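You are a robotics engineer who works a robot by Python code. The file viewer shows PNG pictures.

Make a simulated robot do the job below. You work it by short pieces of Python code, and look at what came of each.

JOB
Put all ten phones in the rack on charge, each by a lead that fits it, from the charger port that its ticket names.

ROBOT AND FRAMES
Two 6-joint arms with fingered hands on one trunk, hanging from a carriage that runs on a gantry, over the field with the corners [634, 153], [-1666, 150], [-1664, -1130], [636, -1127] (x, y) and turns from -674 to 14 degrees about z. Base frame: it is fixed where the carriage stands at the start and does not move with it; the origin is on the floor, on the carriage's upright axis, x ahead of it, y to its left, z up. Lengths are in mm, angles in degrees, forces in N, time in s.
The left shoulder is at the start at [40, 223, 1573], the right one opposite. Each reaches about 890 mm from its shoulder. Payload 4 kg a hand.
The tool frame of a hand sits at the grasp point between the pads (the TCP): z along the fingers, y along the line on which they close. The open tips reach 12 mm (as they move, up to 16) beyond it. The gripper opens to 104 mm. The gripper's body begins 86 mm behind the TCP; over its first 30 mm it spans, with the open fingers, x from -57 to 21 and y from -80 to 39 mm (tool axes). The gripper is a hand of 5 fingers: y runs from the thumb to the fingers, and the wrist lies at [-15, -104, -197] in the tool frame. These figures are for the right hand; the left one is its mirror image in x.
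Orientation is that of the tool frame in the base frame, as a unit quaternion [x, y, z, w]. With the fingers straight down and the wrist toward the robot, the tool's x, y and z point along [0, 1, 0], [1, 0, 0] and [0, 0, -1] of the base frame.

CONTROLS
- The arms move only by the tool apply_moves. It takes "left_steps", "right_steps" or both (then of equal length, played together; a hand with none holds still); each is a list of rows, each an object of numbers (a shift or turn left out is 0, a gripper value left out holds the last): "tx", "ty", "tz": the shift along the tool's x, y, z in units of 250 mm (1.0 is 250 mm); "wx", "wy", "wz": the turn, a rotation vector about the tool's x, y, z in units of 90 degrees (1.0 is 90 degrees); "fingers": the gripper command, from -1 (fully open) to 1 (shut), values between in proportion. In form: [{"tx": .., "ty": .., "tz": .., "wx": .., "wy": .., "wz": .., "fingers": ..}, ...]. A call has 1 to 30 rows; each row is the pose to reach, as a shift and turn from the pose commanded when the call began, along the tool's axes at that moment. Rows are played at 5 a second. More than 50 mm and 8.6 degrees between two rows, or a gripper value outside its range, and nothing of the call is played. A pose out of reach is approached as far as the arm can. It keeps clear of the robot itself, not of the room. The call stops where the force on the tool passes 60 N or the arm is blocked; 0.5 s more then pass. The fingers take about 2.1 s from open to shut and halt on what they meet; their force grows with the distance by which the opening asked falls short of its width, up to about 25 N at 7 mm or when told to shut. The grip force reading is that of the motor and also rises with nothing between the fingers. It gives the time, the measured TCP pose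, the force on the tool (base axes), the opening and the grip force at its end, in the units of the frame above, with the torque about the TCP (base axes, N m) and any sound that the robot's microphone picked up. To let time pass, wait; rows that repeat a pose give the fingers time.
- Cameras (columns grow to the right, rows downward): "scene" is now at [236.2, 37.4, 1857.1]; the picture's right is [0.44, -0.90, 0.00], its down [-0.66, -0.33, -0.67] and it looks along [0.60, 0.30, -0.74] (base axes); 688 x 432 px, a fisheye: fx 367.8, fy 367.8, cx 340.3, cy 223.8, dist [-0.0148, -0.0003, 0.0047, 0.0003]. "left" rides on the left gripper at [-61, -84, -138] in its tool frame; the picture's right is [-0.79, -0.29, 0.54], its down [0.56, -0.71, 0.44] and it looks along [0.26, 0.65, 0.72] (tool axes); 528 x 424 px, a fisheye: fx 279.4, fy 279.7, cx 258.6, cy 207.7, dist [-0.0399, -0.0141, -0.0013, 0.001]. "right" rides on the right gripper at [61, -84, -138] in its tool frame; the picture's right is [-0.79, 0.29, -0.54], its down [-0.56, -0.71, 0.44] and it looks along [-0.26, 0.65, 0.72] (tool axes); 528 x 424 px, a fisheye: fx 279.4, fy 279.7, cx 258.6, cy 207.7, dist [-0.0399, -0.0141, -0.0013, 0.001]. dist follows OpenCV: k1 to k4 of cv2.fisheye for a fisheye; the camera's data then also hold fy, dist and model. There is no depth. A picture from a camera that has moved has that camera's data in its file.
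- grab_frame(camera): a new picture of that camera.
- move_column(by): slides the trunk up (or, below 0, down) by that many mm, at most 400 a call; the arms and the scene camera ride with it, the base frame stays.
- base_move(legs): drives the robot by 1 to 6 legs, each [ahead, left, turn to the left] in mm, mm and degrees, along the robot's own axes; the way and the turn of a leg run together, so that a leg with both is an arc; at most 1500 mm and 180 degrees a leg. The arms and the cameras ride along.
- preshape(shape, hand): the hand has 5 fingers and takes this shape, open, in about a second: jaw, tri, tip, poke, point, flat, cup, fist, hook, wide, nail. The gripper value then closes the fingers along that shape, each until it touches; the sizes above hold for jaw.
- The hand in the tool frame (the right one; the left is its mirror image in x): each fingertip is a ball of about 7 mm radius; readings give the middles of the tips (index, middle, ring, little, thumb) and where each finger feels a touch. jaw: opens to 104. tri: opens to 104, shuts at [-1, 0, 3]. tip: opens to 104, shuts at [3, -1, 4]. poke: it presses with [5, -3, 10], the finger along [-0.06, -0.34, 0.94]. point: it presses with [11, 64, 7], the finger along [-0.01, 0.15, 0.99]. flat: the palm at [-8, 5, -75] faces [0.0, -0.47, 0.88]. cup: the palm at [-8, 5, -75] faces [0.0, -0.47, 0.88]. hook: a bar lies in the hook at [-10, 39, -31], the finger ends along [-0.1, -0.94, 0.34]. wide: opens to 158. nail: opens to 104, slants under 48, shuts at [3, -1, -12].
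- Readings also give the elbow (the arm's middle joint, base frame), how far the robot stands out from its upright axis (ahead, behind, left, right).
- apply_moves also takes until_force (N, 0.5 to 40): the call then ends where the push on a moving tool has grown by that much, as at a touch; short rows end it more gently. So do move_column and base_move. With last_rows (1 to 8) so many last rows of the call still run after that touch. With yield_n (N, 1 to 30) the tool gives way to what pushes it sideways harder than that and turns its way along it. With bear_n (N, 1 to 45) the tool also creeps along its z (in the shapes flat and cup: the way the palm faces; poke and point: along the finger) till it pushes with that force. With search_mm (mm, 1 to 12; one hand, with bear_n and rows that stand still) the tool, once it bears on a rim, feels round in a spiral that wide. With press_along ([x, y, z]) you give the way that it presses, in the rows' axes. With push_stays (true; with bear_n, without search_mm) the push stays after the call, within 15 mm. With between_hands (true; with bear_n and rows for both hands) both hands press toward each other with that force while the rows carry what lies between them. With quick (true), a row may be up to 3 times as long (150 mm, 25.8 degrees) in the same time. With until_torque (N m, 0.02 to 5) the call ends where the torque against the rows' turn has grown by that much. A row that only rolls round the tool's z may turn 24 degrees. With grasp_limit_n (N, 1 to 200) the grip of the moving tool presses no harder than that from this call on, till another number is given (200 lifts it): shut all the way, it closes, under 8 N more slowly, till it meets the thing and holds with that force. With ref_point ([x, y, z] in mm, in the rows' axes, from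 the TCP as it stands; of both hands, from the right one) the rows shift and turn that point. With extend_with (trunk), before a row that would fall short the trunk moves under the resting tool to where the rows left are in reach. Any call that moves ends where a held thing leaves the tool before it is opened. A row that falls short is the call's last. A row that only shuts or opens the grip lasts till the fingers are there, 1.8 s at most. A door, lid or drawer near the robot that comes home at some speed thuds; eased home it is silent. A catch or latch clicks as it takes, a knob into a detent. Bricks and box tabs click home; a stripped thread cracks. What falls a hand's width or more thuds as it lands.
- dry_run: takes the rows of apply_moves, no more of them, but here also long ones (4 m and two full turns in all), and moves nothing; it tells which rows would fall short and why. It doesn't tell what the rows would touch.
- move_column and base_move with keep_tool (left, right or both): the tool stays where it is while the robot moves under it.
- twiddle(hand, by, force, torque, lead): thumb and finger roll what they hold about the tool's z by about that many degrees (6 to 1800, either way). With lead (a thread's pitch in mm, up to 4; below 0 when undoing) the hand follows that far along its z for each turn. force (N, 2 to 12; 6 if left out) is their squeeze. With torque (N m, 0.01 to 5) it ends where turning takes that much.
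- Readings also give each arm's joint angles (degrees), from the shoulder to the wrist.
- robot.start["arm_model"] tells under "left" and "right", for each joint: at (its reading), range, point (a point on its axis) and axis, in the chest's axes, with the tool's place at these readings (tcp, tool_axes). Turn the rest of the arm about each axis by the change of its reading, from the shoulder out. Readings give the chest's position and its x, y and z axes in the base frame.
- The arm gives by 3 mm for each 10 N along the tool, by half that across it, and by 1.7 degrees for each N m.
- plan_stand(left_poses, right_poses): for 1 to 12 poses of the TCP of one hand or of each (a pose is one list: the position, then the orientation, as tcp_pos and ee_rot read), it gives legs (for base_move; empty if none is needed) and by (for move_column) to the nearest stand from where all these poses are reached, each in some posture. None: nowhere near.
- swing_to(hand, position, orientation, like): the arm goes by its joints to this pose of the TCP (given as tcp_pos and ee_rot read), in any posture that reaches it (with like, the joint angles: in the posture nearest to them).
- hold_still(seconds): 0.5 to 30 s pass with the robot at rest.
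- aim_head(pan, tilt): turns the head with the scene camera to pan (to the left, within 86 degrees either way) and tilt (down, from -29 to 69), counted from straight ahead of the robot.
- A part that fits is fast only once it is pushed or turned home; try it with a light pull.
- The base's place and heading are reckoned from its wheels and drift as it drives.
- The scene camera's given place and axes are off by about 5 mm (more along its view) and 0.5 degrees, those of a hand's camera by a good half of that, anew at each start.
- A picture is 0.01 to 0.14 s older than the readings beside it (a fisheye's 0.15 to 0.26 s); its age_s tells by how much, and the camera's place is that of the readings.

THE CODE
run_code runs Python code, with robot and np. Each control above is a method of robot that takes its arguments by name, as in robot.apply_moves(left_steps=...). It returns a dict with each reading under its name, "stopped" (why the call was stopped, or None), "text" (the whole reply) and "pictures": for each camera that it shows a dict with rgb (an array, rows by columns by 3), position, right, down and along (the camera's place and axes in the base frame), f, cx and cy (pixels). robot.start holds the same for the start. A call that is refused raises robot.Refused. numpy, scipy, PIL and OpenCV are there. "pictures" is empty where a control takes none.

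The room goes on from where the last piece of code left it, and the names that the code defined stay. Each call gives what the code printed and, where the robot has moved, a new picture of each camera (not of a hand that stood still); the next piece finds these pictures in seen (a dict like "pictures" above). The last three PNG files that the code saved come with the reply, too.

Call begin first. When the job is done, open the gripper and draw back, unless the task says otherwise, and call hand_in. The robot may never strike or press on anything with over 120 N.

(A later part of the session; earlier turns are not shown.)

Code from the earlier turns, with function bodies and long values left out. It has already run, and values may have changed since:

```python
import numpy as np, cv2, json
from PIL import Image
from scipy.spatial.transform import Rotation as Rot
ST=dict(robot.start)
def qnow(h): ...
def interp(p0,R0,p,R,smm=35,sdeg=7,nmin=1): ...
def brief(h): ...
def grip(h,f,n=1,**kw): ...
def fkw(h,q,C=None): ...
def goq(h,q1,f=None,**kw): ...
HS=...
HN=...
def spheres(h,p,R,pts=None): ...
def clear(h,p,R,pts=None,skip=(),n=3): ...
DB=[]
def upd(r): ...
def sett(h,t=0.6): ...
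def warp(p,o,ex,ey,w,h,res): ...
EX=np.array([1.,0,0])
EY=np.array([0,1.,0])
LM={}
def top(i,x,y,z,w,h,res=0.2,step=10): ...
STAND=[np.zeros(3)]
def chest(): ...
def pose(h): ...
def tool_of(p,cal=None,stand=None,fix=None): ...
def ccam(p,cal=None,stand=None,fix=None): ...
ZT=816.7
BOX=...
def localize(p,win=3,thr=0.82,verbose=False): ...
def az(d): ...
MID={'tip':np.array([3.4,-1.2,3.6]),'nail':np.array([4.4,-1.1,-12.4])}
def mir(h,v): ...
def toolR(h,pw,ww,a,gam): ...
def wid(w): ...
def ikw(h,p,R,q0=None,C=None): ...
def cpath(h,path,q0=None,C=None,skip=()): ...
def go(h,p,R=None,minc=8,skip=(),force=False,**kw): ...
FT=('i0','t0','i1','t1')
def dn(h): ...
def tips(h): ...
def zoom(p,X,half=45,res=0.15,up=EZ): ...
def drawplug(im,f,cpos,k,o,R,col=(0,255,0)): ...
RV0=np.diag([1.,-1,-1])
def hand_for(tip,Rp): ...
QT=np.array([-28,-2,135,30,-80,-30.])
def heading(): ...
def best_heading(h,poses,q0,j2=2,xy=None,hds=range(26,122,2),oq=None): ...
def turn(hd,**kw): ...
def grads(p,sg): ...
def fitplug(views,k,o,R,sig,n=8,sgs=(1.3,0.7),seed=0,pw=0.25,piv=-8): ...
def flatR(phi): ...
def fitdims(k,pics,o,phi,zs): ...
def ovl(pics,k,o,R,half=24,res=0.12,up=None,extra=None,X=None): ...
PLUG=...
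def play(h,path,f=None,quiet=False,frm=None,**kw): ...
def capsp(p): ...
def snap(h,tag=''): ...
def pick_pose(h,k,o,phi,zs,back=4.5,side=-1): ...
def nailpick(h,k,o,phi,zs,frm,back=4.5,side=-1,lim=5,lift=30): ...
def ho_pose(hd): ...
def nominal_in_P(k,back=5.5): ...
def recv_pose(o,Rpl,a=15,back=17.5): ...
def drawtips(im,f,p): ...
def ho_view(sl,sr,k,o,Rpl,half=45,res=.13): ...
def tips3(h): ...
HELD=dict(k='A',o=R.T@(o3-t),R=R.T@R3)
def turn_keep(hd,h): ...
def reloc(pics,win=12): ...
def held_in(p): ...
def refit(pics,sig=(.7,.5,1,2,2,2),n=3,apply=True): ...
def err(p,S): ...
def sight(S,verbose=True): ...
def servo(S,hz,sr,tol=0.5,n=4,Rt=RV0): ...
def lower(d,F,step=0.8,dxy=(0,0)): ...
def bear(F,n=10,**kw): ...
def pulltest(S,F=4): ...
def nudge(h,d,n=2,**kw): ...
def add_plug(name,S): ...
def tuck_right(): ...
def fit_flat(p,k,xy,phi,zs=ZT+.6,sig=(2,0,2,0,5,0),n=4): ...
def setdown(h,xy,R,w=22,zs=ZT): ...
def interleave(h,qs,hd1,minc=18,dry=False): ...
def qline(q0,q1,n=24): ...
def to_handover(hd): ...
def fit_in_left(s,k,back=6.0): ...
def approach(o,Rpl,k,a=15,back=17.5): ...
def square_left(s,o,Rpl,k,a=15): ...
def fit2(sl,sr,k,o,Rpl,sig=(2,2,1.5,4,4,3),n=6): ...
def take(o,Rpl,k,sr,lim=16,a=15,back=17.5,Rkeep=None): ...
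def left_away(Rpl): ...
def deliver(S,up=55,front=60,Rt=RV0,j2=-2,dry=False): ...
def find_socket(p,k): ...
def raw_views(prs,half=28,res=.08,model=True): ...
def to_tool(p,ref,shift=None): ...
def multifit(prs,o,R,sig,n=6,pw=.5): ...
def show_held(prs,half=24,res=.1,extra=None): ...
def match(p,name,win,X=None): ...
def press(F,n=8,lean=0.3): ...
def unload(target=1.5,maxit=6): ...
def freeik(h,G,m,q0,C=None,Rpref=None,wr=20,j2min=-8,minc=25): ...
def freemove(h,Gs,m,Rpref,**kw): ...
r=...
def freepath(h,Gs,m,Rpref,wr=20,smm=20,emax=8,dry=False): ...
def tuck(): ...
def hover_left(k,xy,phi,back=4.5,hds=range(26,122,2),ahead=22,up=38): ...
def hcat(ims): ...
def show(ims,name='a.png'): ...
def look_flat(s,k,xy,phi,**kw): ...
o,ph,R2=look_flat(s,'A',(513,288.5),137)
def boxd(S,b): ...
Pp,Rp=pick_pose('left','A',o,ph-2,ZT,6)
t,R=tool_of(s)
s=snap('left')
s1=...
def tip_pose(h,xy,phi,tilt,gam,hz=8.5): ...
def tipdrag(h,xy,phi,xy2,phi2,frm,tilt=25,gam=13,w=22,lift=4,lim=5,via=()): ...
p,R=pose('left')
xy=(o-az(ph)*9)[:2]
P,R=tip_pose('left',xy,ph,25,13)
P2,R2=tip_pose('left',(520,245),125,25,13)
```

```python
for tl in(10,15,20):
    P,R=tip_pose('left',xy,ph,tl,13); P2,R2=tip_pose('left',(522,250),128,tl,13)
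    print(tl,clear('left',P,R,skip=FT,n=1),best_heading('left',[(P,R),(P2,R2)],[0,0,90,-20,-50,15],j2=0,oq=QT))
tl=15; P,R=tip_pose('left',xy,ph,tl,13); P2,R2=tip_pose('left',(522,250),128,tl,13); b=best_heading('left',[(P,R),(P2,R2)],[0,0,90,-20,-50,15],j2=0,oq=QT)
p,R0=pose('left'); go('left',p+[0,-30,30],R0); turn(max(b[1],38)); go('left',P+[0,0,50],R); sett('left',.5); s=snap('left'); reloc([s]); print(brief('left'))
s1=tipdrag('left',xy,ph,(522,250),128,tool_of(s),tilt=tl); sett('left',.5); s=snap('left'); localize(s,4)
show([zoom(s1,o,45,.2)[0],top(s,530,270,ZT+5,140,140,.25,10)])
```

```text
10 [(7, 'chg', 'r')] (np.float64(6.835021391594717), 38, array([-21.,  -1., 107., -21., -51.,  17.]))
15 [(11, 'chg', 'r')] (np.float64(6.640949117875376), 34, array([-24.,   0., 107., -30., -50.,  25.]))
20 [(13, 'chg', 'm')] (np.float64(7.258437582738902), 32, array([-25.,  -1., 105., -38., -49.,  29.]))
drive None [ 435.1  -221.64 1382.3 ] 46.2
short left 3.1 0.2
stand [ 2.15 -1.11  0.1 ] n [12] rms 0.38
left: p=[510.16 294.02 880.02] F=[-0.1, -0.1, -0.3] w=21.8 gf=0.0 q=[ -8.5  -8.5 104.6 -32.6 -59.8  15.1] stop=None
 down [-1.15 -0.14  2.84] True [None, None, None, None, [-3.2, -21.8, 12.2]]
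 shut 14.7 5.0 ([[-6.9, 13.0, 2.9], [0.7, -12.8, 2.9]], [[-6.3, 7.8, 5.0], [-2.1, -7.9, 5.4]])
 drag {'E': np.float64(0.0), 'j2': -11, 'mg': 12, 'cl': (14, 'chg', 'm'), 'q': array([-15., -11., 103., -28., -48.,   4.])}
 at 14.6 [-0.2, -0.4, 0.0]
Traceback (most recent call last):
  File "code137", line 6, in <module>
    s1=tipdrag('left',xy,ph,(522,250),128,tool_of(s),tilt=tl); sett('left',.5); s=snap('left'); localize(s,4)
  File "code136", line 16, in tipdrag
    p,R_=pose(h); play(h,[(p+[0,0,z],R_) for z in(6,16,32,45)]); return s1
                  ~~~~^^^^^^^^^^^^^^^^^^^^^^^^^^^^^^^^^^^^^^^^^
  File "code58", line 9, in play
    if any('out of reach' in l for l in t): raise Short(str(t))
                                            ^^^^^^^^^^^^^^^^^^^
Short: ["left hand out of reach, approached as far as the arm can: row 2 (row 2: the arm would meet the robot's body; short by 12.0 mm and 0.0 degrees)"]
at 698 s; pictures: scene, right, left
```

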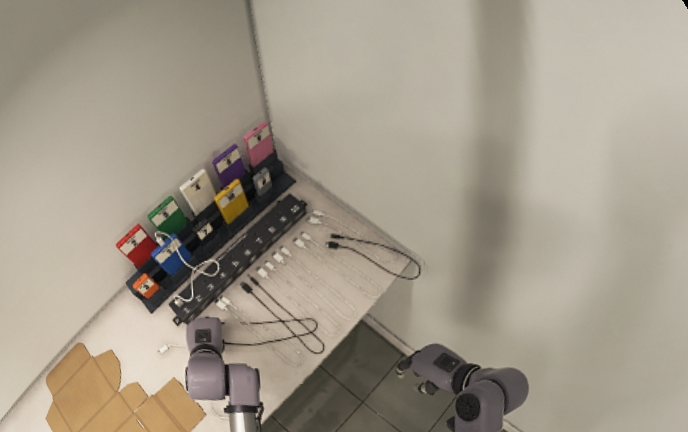

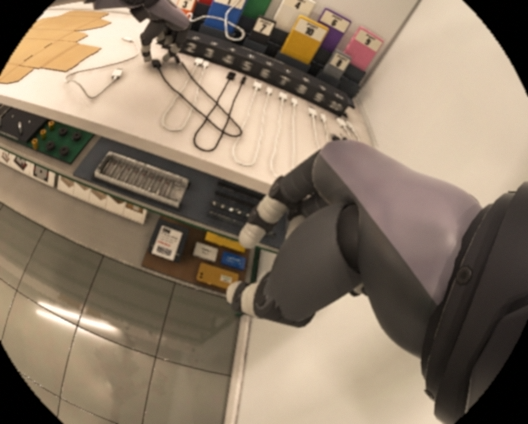

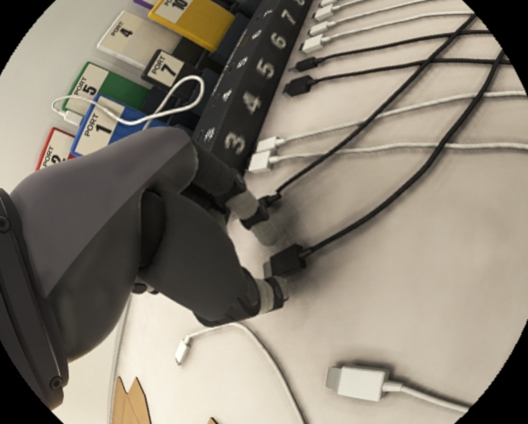

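```python
print(brief('left')); q=qnow('left'); 
p,R=pose('left'); lf=chest()[1][:,1]; play('left',[(p+lf*1+[0,0,8],R),(p+lf*5+[0,0,22],R),(p+lf*15+[0,0,45],R),(p+lf*25+[0,0,70],R)]); print(brief('left'))
r=upd(robot.base_move(legs=[[0,0,-6]])); STAND.append(STAND[-1].copy()); print(r['text'][:1500]); print(heading())
```

```text
left: p=[520.44 252.57 836.76] F=[-0.8, -0.1, -0.5] w=23.6 gf=0.0 q=[-14.3 -11.3 102.4 -28.6 -48.    4.5] stop=None
Traceback (most recent call last):
  File "code138", line 2, in <module>
    p,R=pose('left'); lf=chest()[1][:,1]; play('left',[(p+lf*1+[0,0,8],R),(p+lf*5+[0,0,22],R),(p+lf*15+[0,0,45],R),(p+lf*25+[0,0,70],R)]); print(brief('left'))
                                          ~~~~^^^^^^^^^^^^^^^^^^^^^^^^^^^^^^^^^^^^^^^^^^^^^^^^^^^^^^^^^^^^^^^^^^^^^^^^^^^^^^^^^^^^^^^^^^^
  File "code58", line 9, in play
    if any('out of reach' in l for l in t): raise Short(str(t))
                                            ^^^^^^^^^^^^^^^^^^^
Short: ["left hand out of reach, approached as far as the arm can: row 1 (row 1: the arm would meet the robot's body; short by 7.0 mm and 0.0 degrees)"]
at 702 s; pictures: scene
```

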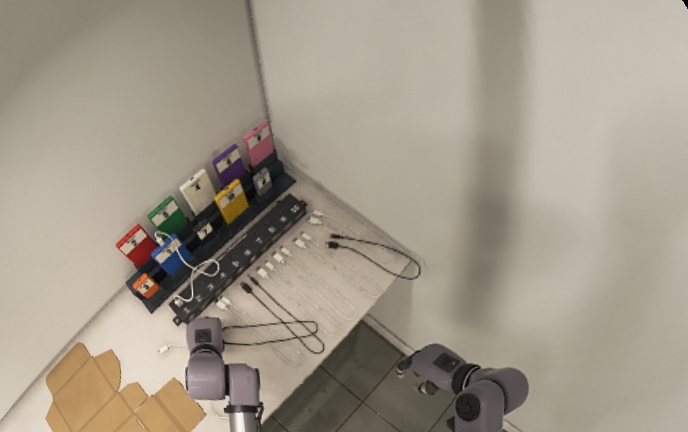

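```python
upd(robot.move_column(by=60)); q=qnow('left'); q2=q.copy(); q2[1]=0; q2[2]+=8; print(fkw('left',q2)[0]); goq('left',q2); print(brief('left'))
r=upd(robot.base_move(legs=[[0,0,-6]])); STAND.append(STAND[-1].copy()); print(r['text'][:1200]); print(heading())
```

```text
[479.38 332.84 978.64]
left: p=[480.15 334.26 980.15] F=[-0.1, 0.2, 0.1] w=23.8 gf=0.0 q=[-13.5   0.2 111.1 -27.6 -49.1   3.4] stop=None
time_s: 707.5
left_tcp_pos: [481.2, 339.4, 981.4]
left_ee_rot: [0.335, 0.91, 0.178, -0.167]
left_contact_force: [0.1, 1.0, 0.4]
left_moment: [0.03, 0.0, -0.03]
left_grip_width: 23.8
left_grip_force: 0.1
left_shape: tip
left_fingertips: [[-6.4, 17.2, 4.7], [9.7, -4.0, -47.0], [25.2, -7.4, -54.9], [42.2, -10.6, -61.3], [1.4, -18.1, 2.7]]
left_joint angles: [-13.4, 0.1, 0.0, 110.9, -27.8, -49.0, 3.6]
left_elbow: [265.1, -71.8, 1104.5]
right_tcp_pos: [743.4, -126.9, 969.3]
right_ee_rot: [0.08, 0.991, 0.033, -0.105]
right_contact_force: [-0.1, -0.3, -0.3]
right_moment: [0.02, -0.01, -0.01]
right_grip_width: 25.8
right_grip_force: 0.1
right_shape: tip
right_fingertips: [[6.6, 18.5, 3.9], [-9.7, -3.8, -46.9], [-25.2, -7.3, -56.2], [-42.2, -11.0, -61.8], [-0.2, -21.0, 3.0]]
right_joint angles: [-27.5, -2.3, 0.0, 134.6, 29.3, -79.8, -30.1]
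right_elbow: [522.6, -429.1, 1121.6]
trunk travel left (down, up): [-615.0, 185.0]
robot x, y, heading: [432.2, -220.7, 46.3]
stands out: [476.0, 153.0, 387.0, 321.0]
chest position: [432.6, -220.5, 1442.5]
chest axes: [[0.6924, 0.7215, 0.0], [-0.7215, 0.6924, 0.0], [0.0, 0.0, 1.0]]
head pan, tilt: [-5.0, 60.0]
cut short: leg 1
46.277899250276114
at 708 s; pictures: scene, right, left
```

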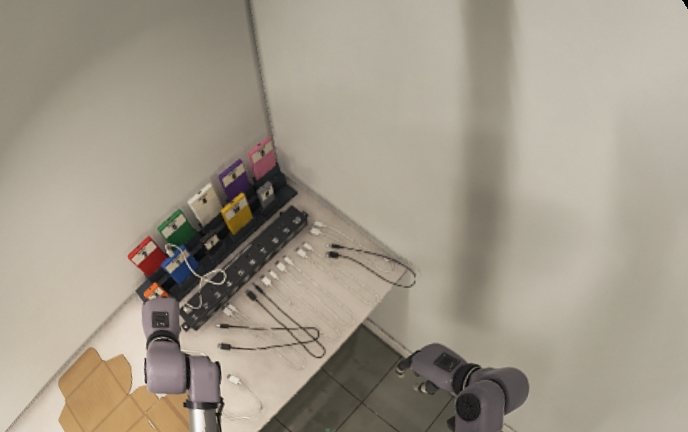

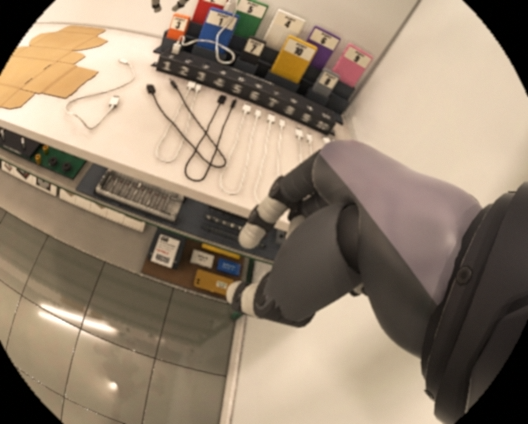

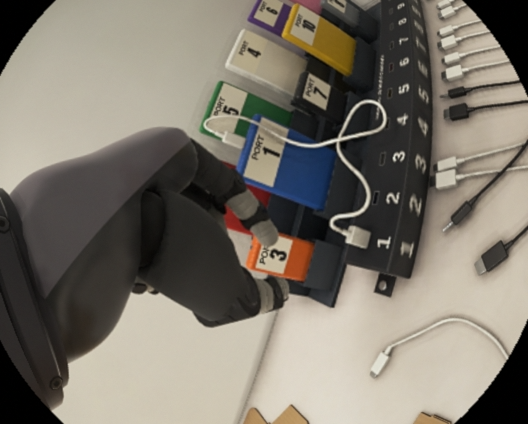

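```python
import linecache
ks=sorted([k for k in linecache.cache if k.startswith('code')],key=lambda k:int(k[4:]))
print(len(ks))
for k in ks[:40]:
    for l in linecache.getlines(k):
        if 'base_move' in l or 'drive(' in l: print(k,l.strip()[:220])
print([(p['id'],int(round(np.degrees(np.arctan2(p['chest'][1][1,0],p['chest'][1][0,0]))))) for p in DB[:40]])
```

```text
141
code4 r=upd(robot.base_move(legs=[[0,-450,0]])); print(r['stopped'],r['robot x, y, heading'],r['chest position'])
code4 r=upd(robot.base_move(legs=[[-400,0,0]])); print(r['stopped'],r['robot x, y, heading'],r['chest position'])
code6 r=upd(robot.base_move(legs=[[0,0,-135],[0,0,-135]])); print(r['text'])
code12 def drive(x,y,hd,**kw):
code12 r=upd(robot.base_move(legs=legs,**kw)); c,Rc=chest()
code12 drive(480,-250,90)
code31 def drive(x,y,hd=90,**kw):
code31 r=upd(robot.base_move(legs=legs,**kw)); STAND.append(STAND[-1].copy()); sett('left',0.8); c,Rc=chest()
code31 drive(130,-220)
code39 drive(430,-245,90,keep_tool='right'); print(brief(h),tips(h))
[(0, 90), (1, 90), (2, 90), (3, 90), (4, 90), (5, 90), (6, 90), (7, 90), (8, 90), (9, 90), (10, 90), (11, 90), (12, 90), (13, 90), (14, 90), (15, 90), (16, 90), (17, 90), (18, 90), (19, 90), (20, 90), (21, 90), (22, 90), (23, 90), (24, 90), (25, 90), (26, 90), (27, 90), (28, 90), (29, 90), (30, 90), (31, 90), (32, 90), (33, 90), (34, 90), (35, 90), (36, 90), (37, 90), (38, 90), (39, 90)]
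at 708 s; pictures: none, as the robot has not moved
```

```python
s=snap('left'); reloc([s,snap('right')]); o,ph,R2=fit_flat(s,'A',(523,248),128,sig=(4,0,4,0,10,0))
def cen(o,ph): return (o-az(ph)*11.25)[:2]
Pp,Rp=pick_pose('left','A',o,ph,ZT,4.5); go('left',Pp+[-10,10,150],Rp); upd(robot.move_column(by=float(1383-chest()[0][2])))
hover_left.__defaults__=(4.5,range(48,122,2),22,38)
s=hover_left('A',cen(o,ph),ph); o,ph,R2=look_flat(s,'A',cen(o,ph),ph)
```

```text
stand [ 2.66 -1.74  0.06] n [15, 5] rms 0.35
 flat A [515.96 255.87 821.2 ] 129.4 [ 0.42 -0.71  1.43] [85.7 85.7 85.7 85.7]
 heading (np.float64(9.964644023202688), 48, array([-12.,   1., 108.,  -2., -59.,   4.])) [(18, 'table', 'm'), (19, 'chg', 'l'), (54, 'A1', 'l')] [(20, 'table', 'i0'), (26, 'chg', 'r'), (45, 'A1', 'l')]
 plan [[517, 271, 909]] (66, 'A1', 'l') 321
stand [ 2.45 -1.88  0.13] n [7] rms 0.37
 flat A [516.64 256.04 821.2 ] 129.0 [-0.54 -0.3  -0.45] [101.  100.9 100.9  86.1]
at 720 s; pictures: scene, right, left, a.png
```

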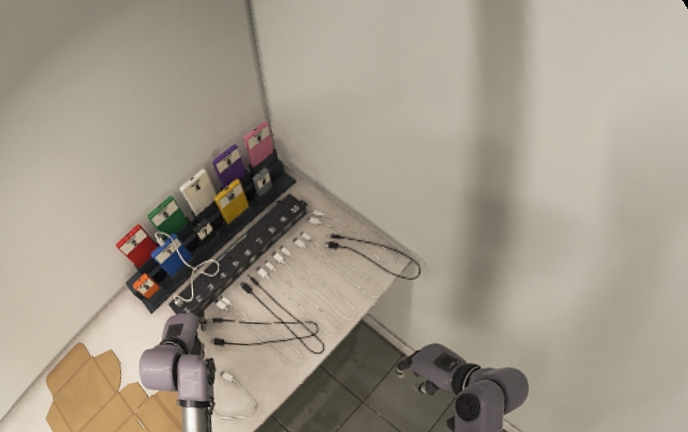

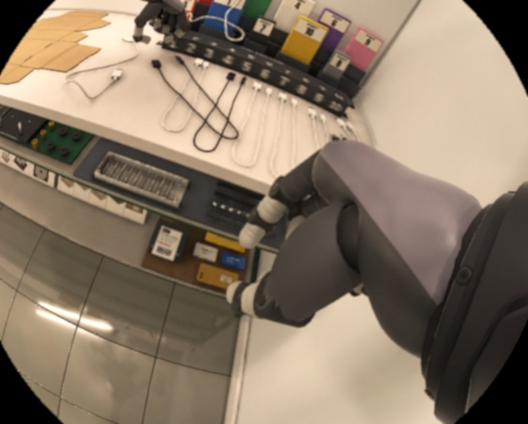

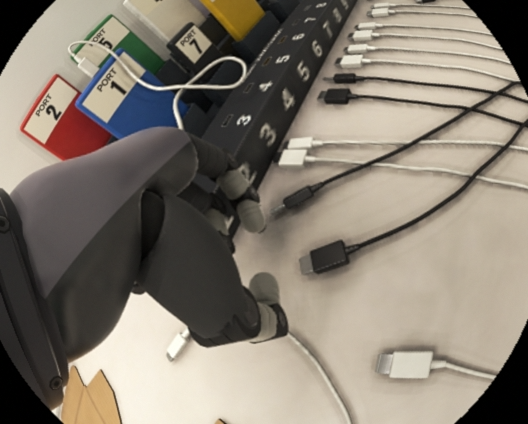

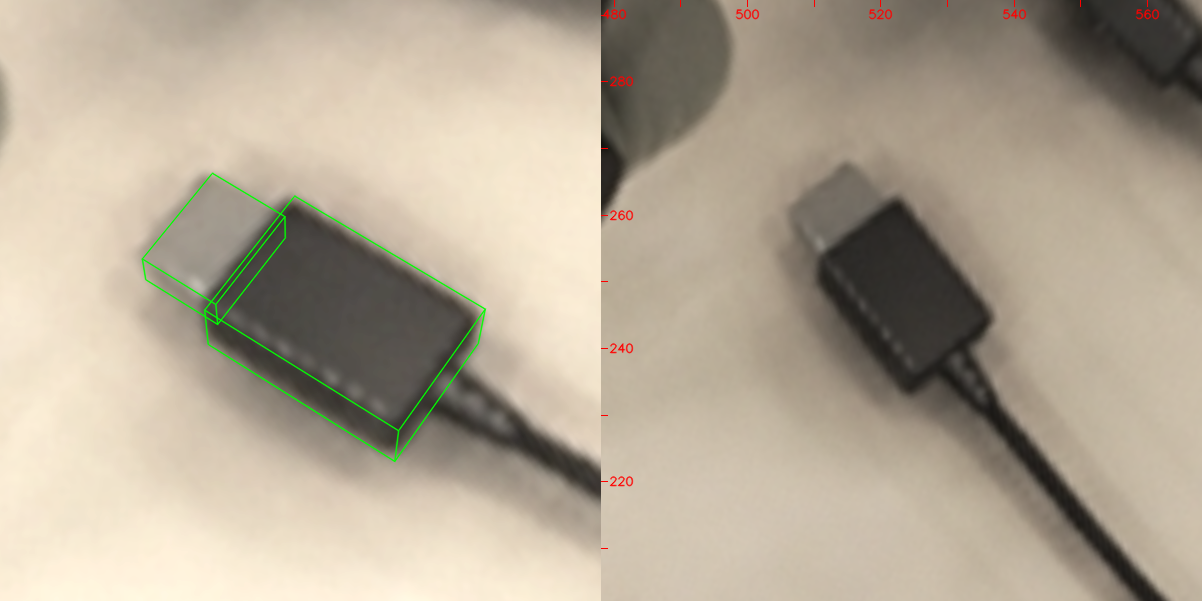

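```python
k='A'
s1,s2,s3=nailpick('left',k,o,ph,ZT,tool_of(s),back=4.5)
if ST['left_grip_width']<8 or not ST['left_touch']: raise Exception('no plug')
s=to_handover(80); o,Rpl=fit_in_left(s,k); s,o,Rpl=square_left(s,o,Rpl,k); print(o,Rpl)
show([zoom(s3,pose('left')[0]*0+tool_of(s3)[0],40,.15)[0],ovl([s],k,o,Rpl,30,.1)])
```

```text
down [-0.92  1.71  0.79] True [None, [-6.4, -17.1, -4.7]]
 shut 12.8 4.6 ([[-6.7, 11.1, -11.5], [-1.3, -16.0, -13.9]], [[-6.1, 7.2, -10.0], [-1.9, -9.9, -12.1]]) []
 lift 12.0 4.8 ([[-6.7, 11.1, -11.5], [-1.3, -16.0, -13.9]], [[-6.0, 5.8, -12.5], [-2.0, -9.7, -14.1]])
 plan [[436, 263, 904], [654, 162, 872], [533, 208, 872], [628, 268, 1020], [554, 291, 1020]] (20, 'table', 't0') 156
drive None [ 435.45 -223.77 1383.9 ] 54.8
drive None [ 435.45 -223.77 1383.9 ] 71.6
drive None [ 435.45 -223.77 1383.9 ] 79.9
left: p=[ 555.05  288.7  1017.71] F=[0.3, -0.4, -0.5] w=11.7 gf=5.0 q=[   3.8   -7.1   79.8  126.6  -59.7 -148.4] stop=None ([[-7.0, 10.1, -12.3], [-0.5, -16.0, -12.7]], [[-6.0, 5.9, -11.7], [-2.1, -10.3, -13.1]])
stand [ 0.13 -0.96  0.15] n [8, 8] rms 0.31
 inleft [ 1.01 -0.25 -1.91 -0.41 -2.93 -0.34] [106.7 106.7 106.7 106.5]
 square [   4.   -8.   80.  129.  -57. -147.   -7.   -7.   93.  125.  -26.  -29.] [1.72 5.83 5.42]
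[ 547.44  288.81 1022.81] [[-0.42 -0.67 -0.61]
 [ 0.35 -0.74  0.57]
 [-0.84  0.02  0.54]]
at 745 s; pictures: scene, right, left, a.png
```

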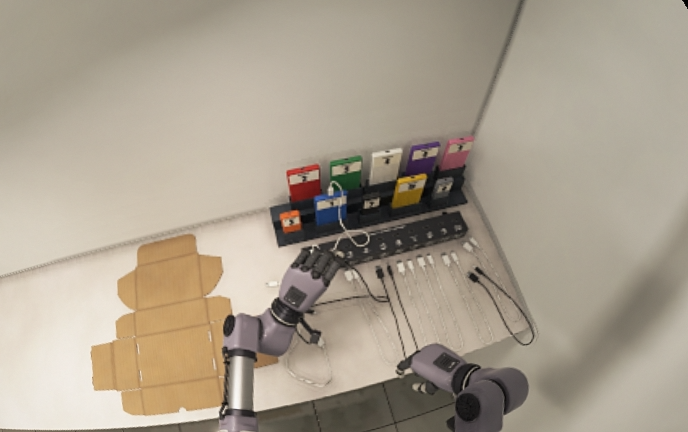

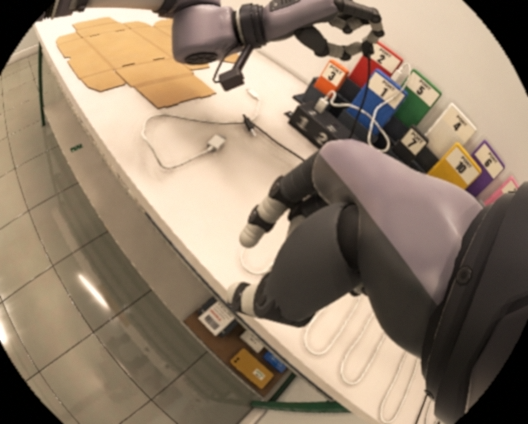

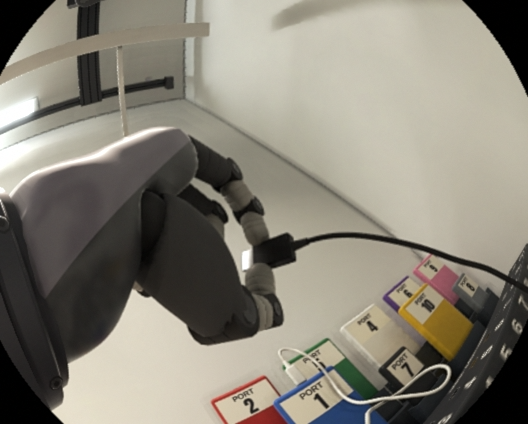

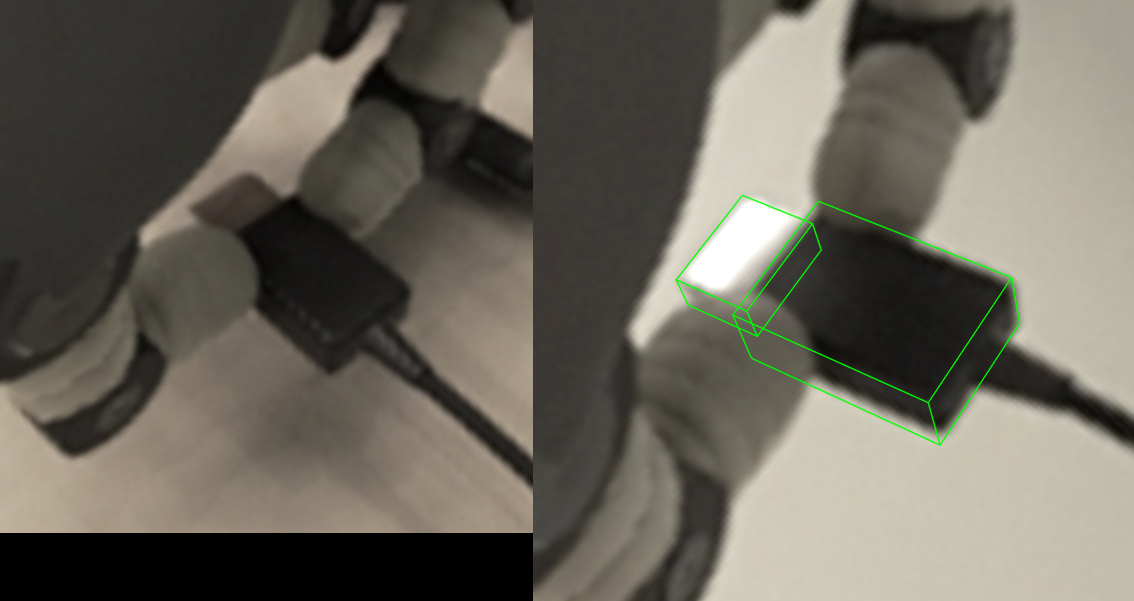

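```python
sl,sr=approach(o,Rpl,k); o2,R2=fit2(sl,sr,k,o,Rpl)
Image.fromarray(ho_view(sl,sr,k,o2,R2,36,.12)).save('b.png')
d=Rpl.T@(o2-o); print(d)
if np.abs(d).max()<3 and ST['right_touch'] is None:
    sl,sr=take(o2,R2,k,sr,lim=16)
```

```text
approach [ -8.  -7.  93. 126. -27. -29.] 0.1 (52, 'table', 'wrist') 43
 fix [ 0.16  0.05  0.39 -0.05 -0.06 -0.01] [-0.31  1.23  0.78 -0.08 -0.08  0.07]
 off [0.09 0.92 0.31] None ([[-7.2, 10.9, -12.2], [0.2, -15.8, -14.1]], [[-6.2, 6.3, -11.9], [-1.5, -10.8, -12.3]])
 fit2 [-0.9  -0.33  0.28 -0.2   0.43 -6.79] [146.  146.  145.  144.9]
[-0.83 -0.31  0.28]
 closed 0.0 8.7 ([[7.0, 8.0, 5.1], [-10.0, 4.9, 4.0], [0.6, -12.1, 2.9]], [[6.3, 3.4, 4.6], [-8.9, 0.5, 4.7], [-1.4, -6.5, 3.5]])
 held 0.0 16.5 ([[6.3, 6.2, 4.9], [-10.5, 5.0, 4.5], [-0.8, -11.5, 2.8]], [[5.7, 2.3, 4.4], [-9.8, 1.2, 4.4], [-0.8, -6.8, 2.9]])
 fit2 [ 0.23  2.09  1.03 -2.43  0.54 -0.6 ] [137.3 137.3 134.8 132.8]
 HELD [ 3.2  -3.02 21.67] [ 0.25 -0.04  0.97]
at 764 s; pictures: scene, right, left, b.png, a.png
```

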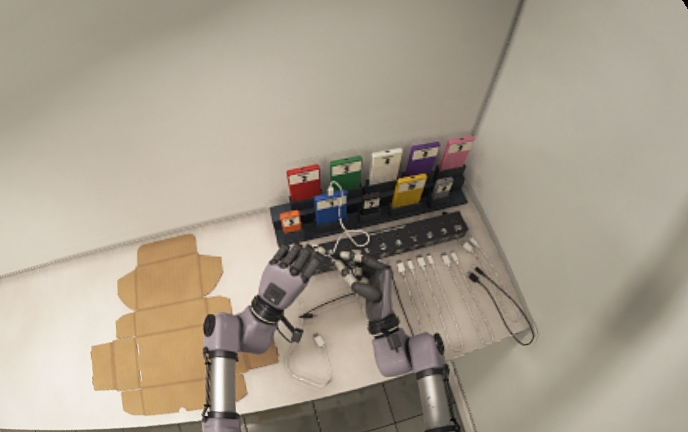

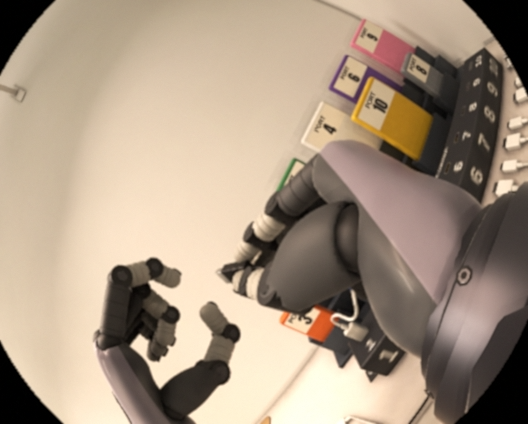

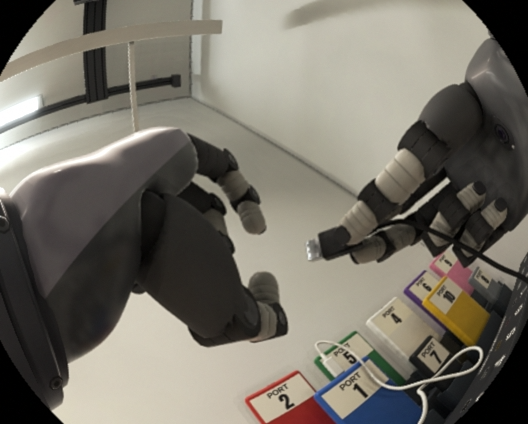

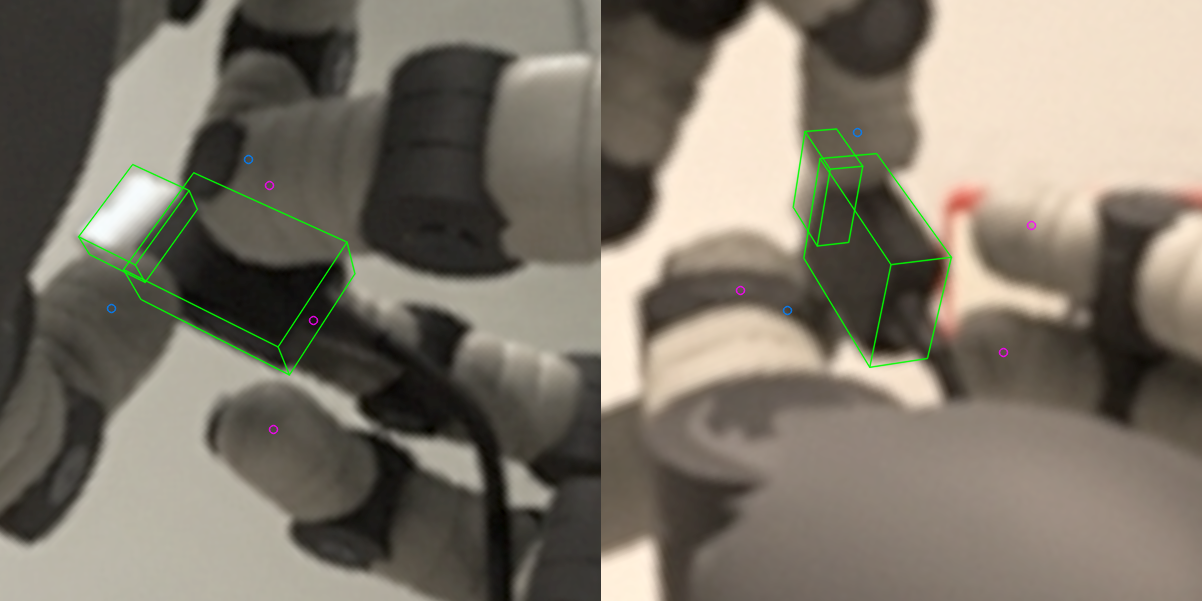

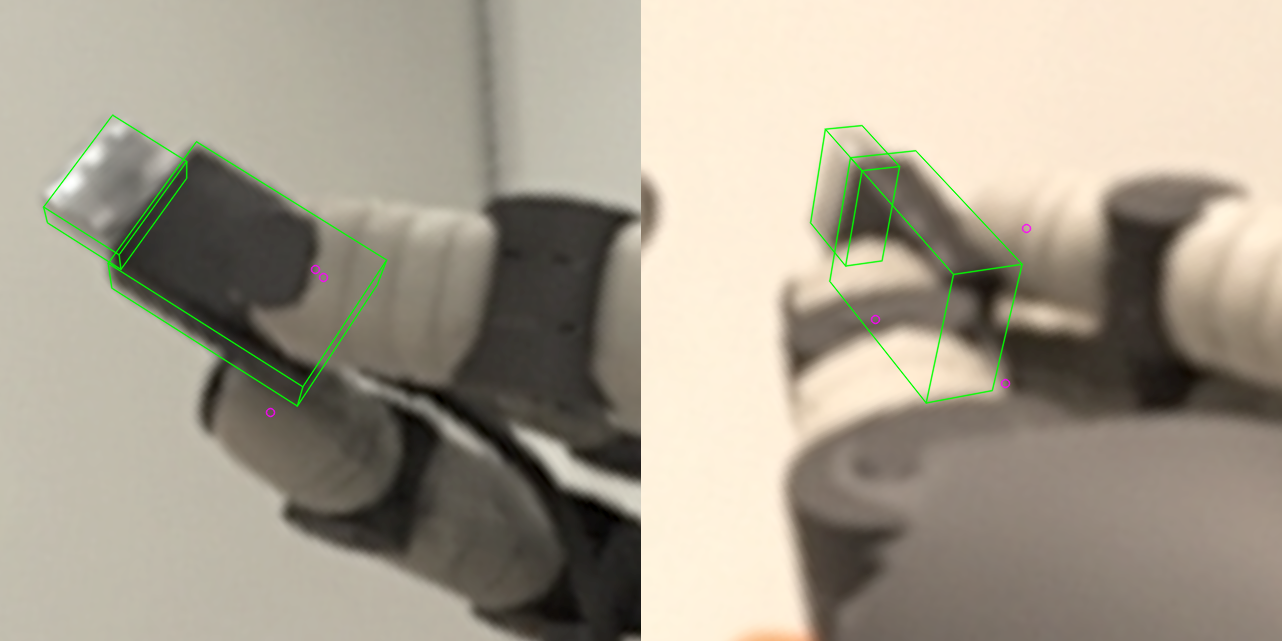

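```python
left_away(R2); S=LM['p3'][0].copy(); print(S)
sr=deliver(S); refit([sr],apply=False)
show([show_held([(sr,sr)],34,.11,[S]),zoom(sr,S,70,.22)[0]])
```

```text
[602.27 372.34 858.52]
 heading (np.float64(9.668853182954646), 110, array([  1.,  -3., 116., -27., -82.,  11.]))
 plan [[496, 290, 1016], [663, 241, 1009], [534, 285, 1009], [669, 288, 986], [600, 314, 986]] (46, 'table', 'wrist') 190
drive None [ 433.39 -222.96 1383.9 ] 87.6
drive None [ 433.29 -222.96 1383.9 ] 102.5
drive None [ 433.29 -222.96 1383.9 ] 110.0
stand [-1.98  0.1   0.11] n [12] rms 0.33
 tip-socket [-0.4  -0.15 22.38] tilt [-0.14  0.05  0.09]
right: p=[599.94 375.47 911.83] F=[0.2, 0.0, 0.1] w=0.0 gf=15.8 q=[  6.4   1.7  95.3 -24.5 -68.6  18.4] stop=None ([[5.7, 5.6, 4.6], [-10.5, 5.0, 4.5], [-0.8, -11.5, 2.8]], [[6.0, 1.5, 4.7], [-9.8, 1.2, 4.0], [-0.8, -6.9, 2.5]])
 refit [ 0.52  0.37  0.5  -0.37  2.09 -0.67] [np.float64(37.2), np.float64(37.2), np.float64(36.3)]
at 782 s; pictures: scene, right, left, a.png
```

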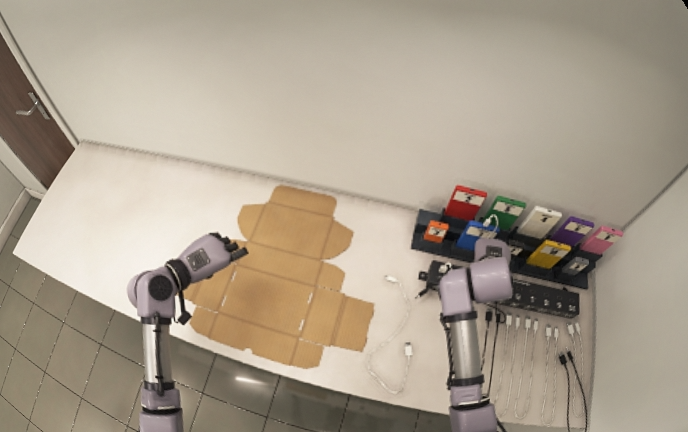

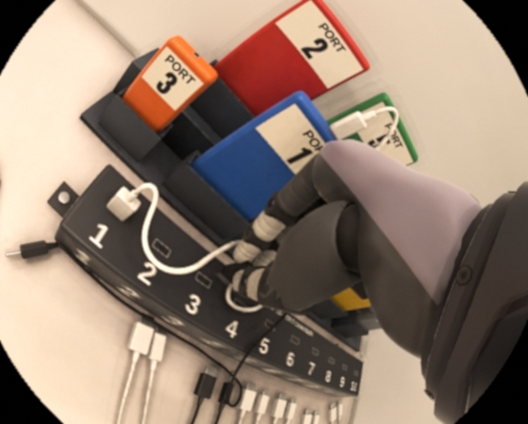

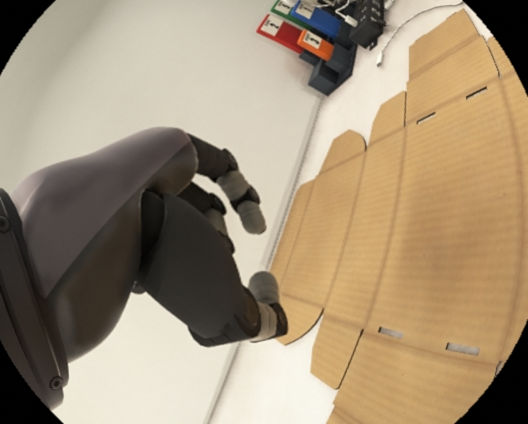

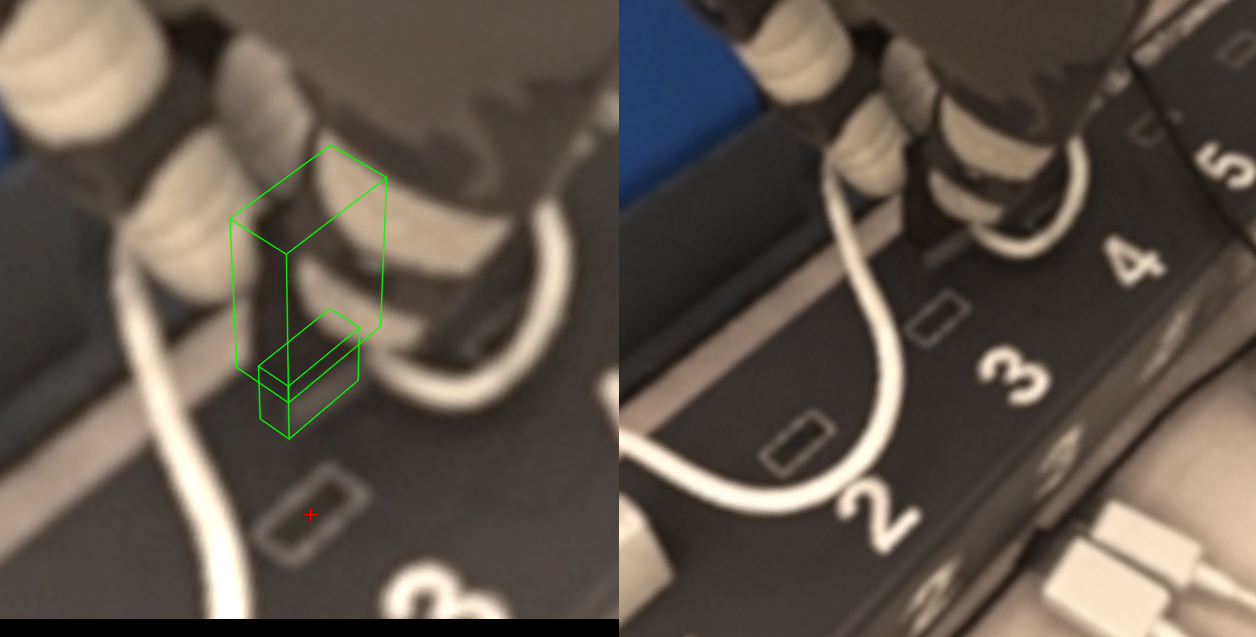

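```python
def enh(im,lo=1,hi=70):
    im=im.astype(float); a,b=np.percentile(im,[lo,hi]); return np.ascontiguousarray((255*((im-a)/(b-a)).clip(0,1)).astype(np.uint8))
def view_tip(sr,S,half=18,res=.06,hi=70,p=None):
    p=sr if p is None else p
    o_,Rp_=held_in(sr); z=zoom(p,S+[0,0,7],half,res); im=enh(z[0],1,hi); im2=im.copy(); drawplug(im2,z[1],ccam(p)['position'],HELD['k'],o_,Rp_)
    cv2.drawMarker(im2,tuple(int(v) for v in np.round(z[1](S))),(255,0,0),cv2.MARKER_CROSS,12); return np.hstack([im,im2])
sr=servo(S,3,sr,tol=.7); refit([sr],apply=False); print(tips3('right')); show([view_tip(sr,S)])
```

```text
tip-socket [-0.23 -0.4   2.76] tilt [ 0.1  -0.02  0.04]
 refit [-0.03  0.29  0.87 -0.13  0.83 -0.24] [np.float64(30.6), np.float64(30.5), np.float64(28.4)]
([[5.7, 5.6, 4.6], [-10.5, 5.0, 4.5], [-0.8, -11.5, 2.8]], [[5.9, 1.9, 4.4], [-9.7, 1.8, 2.8], [-1.8, -7.0, 2.8]])
at 786 s; pictures: scene, right, a.png
```

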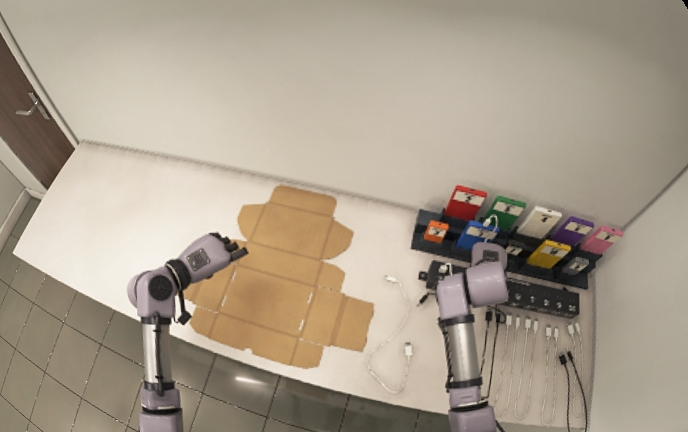

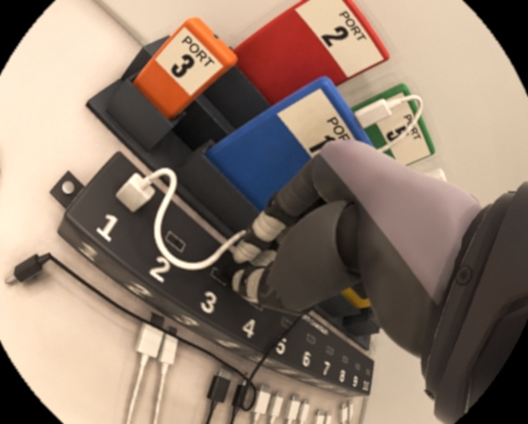

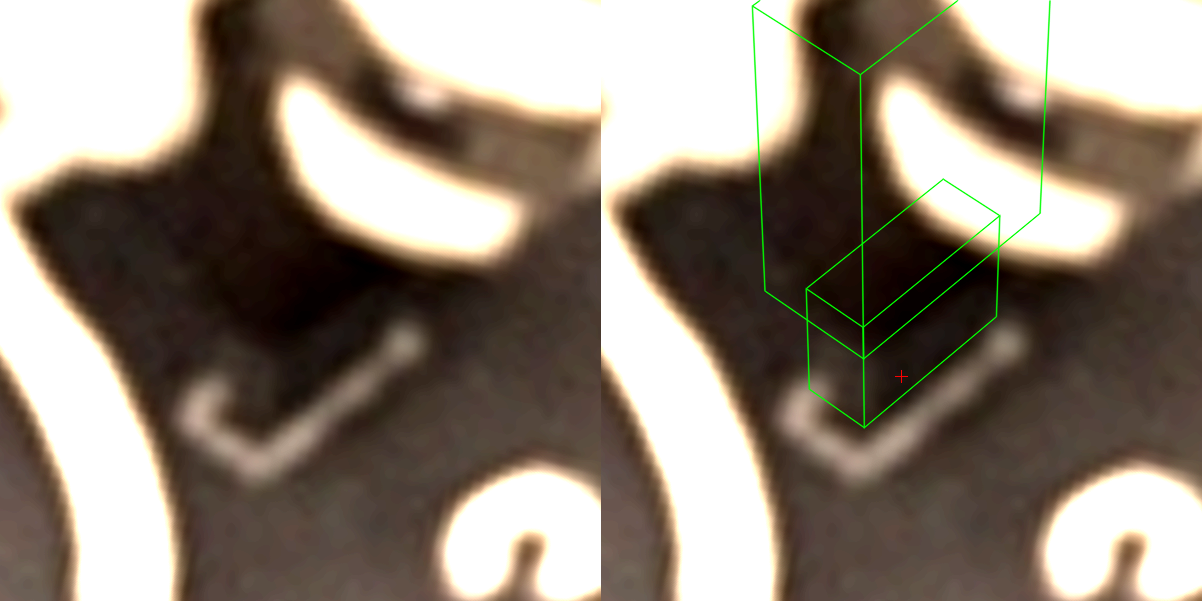

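```python
grip('right',1,2,grasp_limit_n=22); lower(11,3,dxy=(-.2,.5)); sr,e=sight(S); print(tips3('right')); show([view_tip(sr,S)])
```

```text
lower [ 1.    1.28 -3.4 ] F [0.3, -0.5, 1.6] ['stopped in row 6 (right hand): the force on the tool changed by as much as was asked; the '] {}
 tip-socket [-0.31  0.49  0.36] tilt [ 0.07 -0.02  0.03]
([[5.6, 6.0, 5.2], [-10.5, 5.0, 4.5], [-0.8, -11.5, 2.8]], [[6.4, 2.5, 4.1], [-10.2, 0.4, 4.0], [-1.4, -5.6, 2.9]])
at 793 s; pictures: scene, a.png
```

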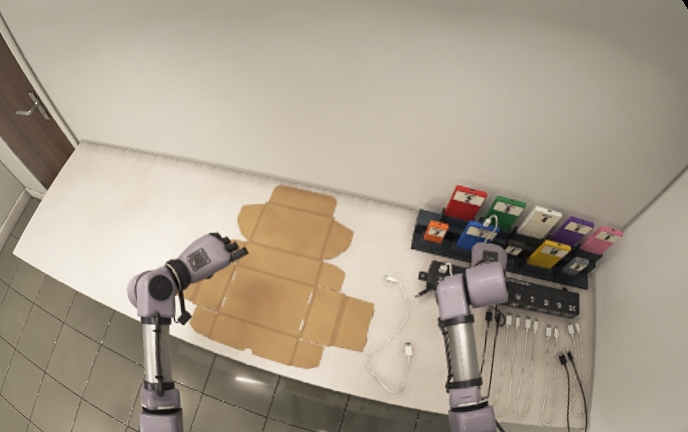

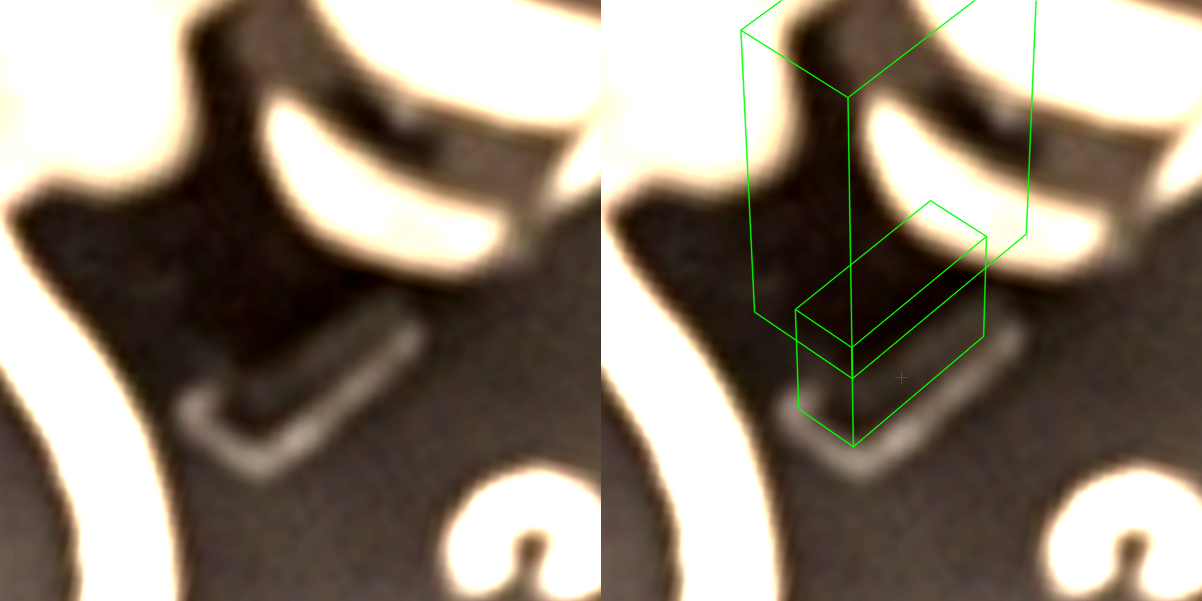

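```python
def rect(p,S,half=12,res=.04,hi=70,k=None):
    im=enh(warp(ccam(p),S,EX,EY,2*half,2*half,res),1,hi); n=im.shape[0]//2
    for i in range(-half,half+1,2):
        u=int(n+i/res); cv2.line(im,(u,0),(u,8+8*(i==0)),(255,0,0),1); cv2.line(im,(0,u),(8+8*(i==0),u),(255,0,0),1)
    im2=im.copy(); w,t,_=PLUG[k or HELD['k']]['shell']; cv2.rectangle(im2,(int(n-w/2/res),int(n-t/2/res)),(int(n+w/2/res),int(n+t/2/res)),(0,255,0),1)
    return np.hstack([im,im2])
ps=[sr]+[snap('right') for i in range(3)]
av=dict(sr); av['rgb']=np.mean([p['rgb'] for p in ps],0).astype(np.uint8)
show([rect(av,S)])
```

```text
at 796 s; pictures: a.png
```

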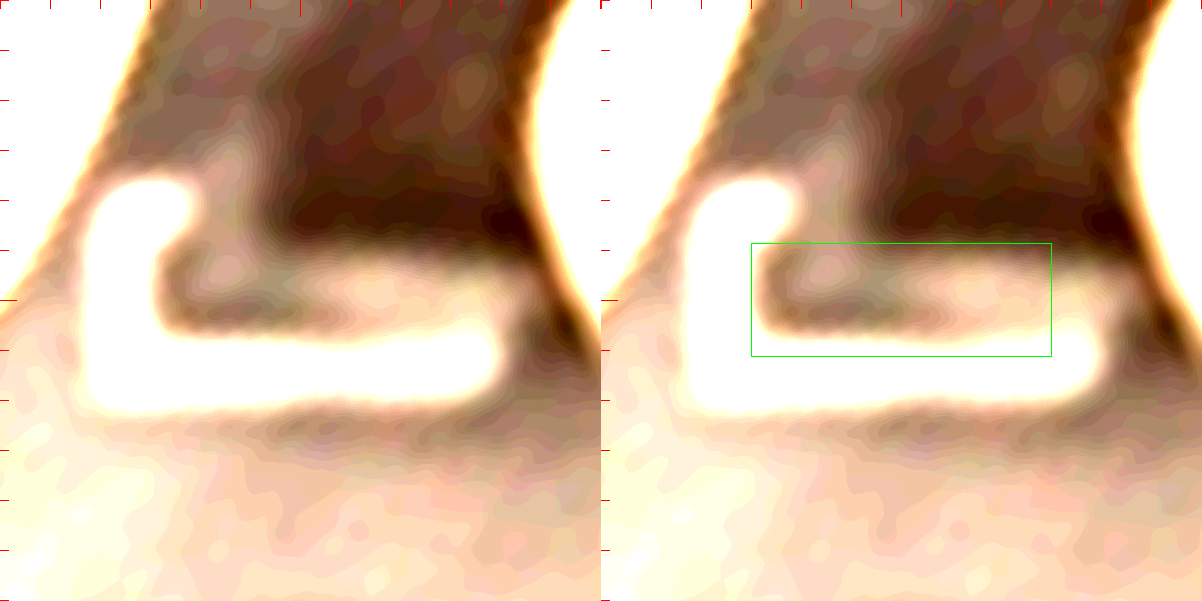

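```python
def shift_held(d,sr):
    "the plug is really d (room axes) from where it was thought"
    t,R=tool_of(sr); HELD['o']=HELD['o']+R.T@np.array(d,float)
def retry(S,sr,up=2.5,F=3,d=10):
    pn,Rn=hand_for(S+[0,0,up],RV0); t,R=tool_of(sr); nudge('right',[0,0,up+1.5],n=1); sr,e=sight(S); sr=servo(S,up,sr,tol=.45,n=2); lower(d,F); return sight(S)
shift_held([1.3,.9,0],sr); sr,e=retry(S,sr); show([view_tip(sr,S)])
```

```text
tip-socket [1.19 0.81 4.13] tilt [ 0.02 -0.01  0.04]
 tip-socket [0.1  0.57 2.59] tilt [ 0.07 -0.04  0.02]
 tip-socket [ 0.46 -0.4   2.63] tilt [ 0.06 -0.03  0.03]
 lower [ 1.21  0.7  -0.7 ] F [-0.6, 0.6, 0.0] ['stopped in row 7 (right hand): the force on the tool changed by as much as was asked; the '] {}
 tip-socket [0.71 0.06 0.13] tilt [ 0.17 -0.01  0.04]
at 806 s; pictures: scene, a.png
```

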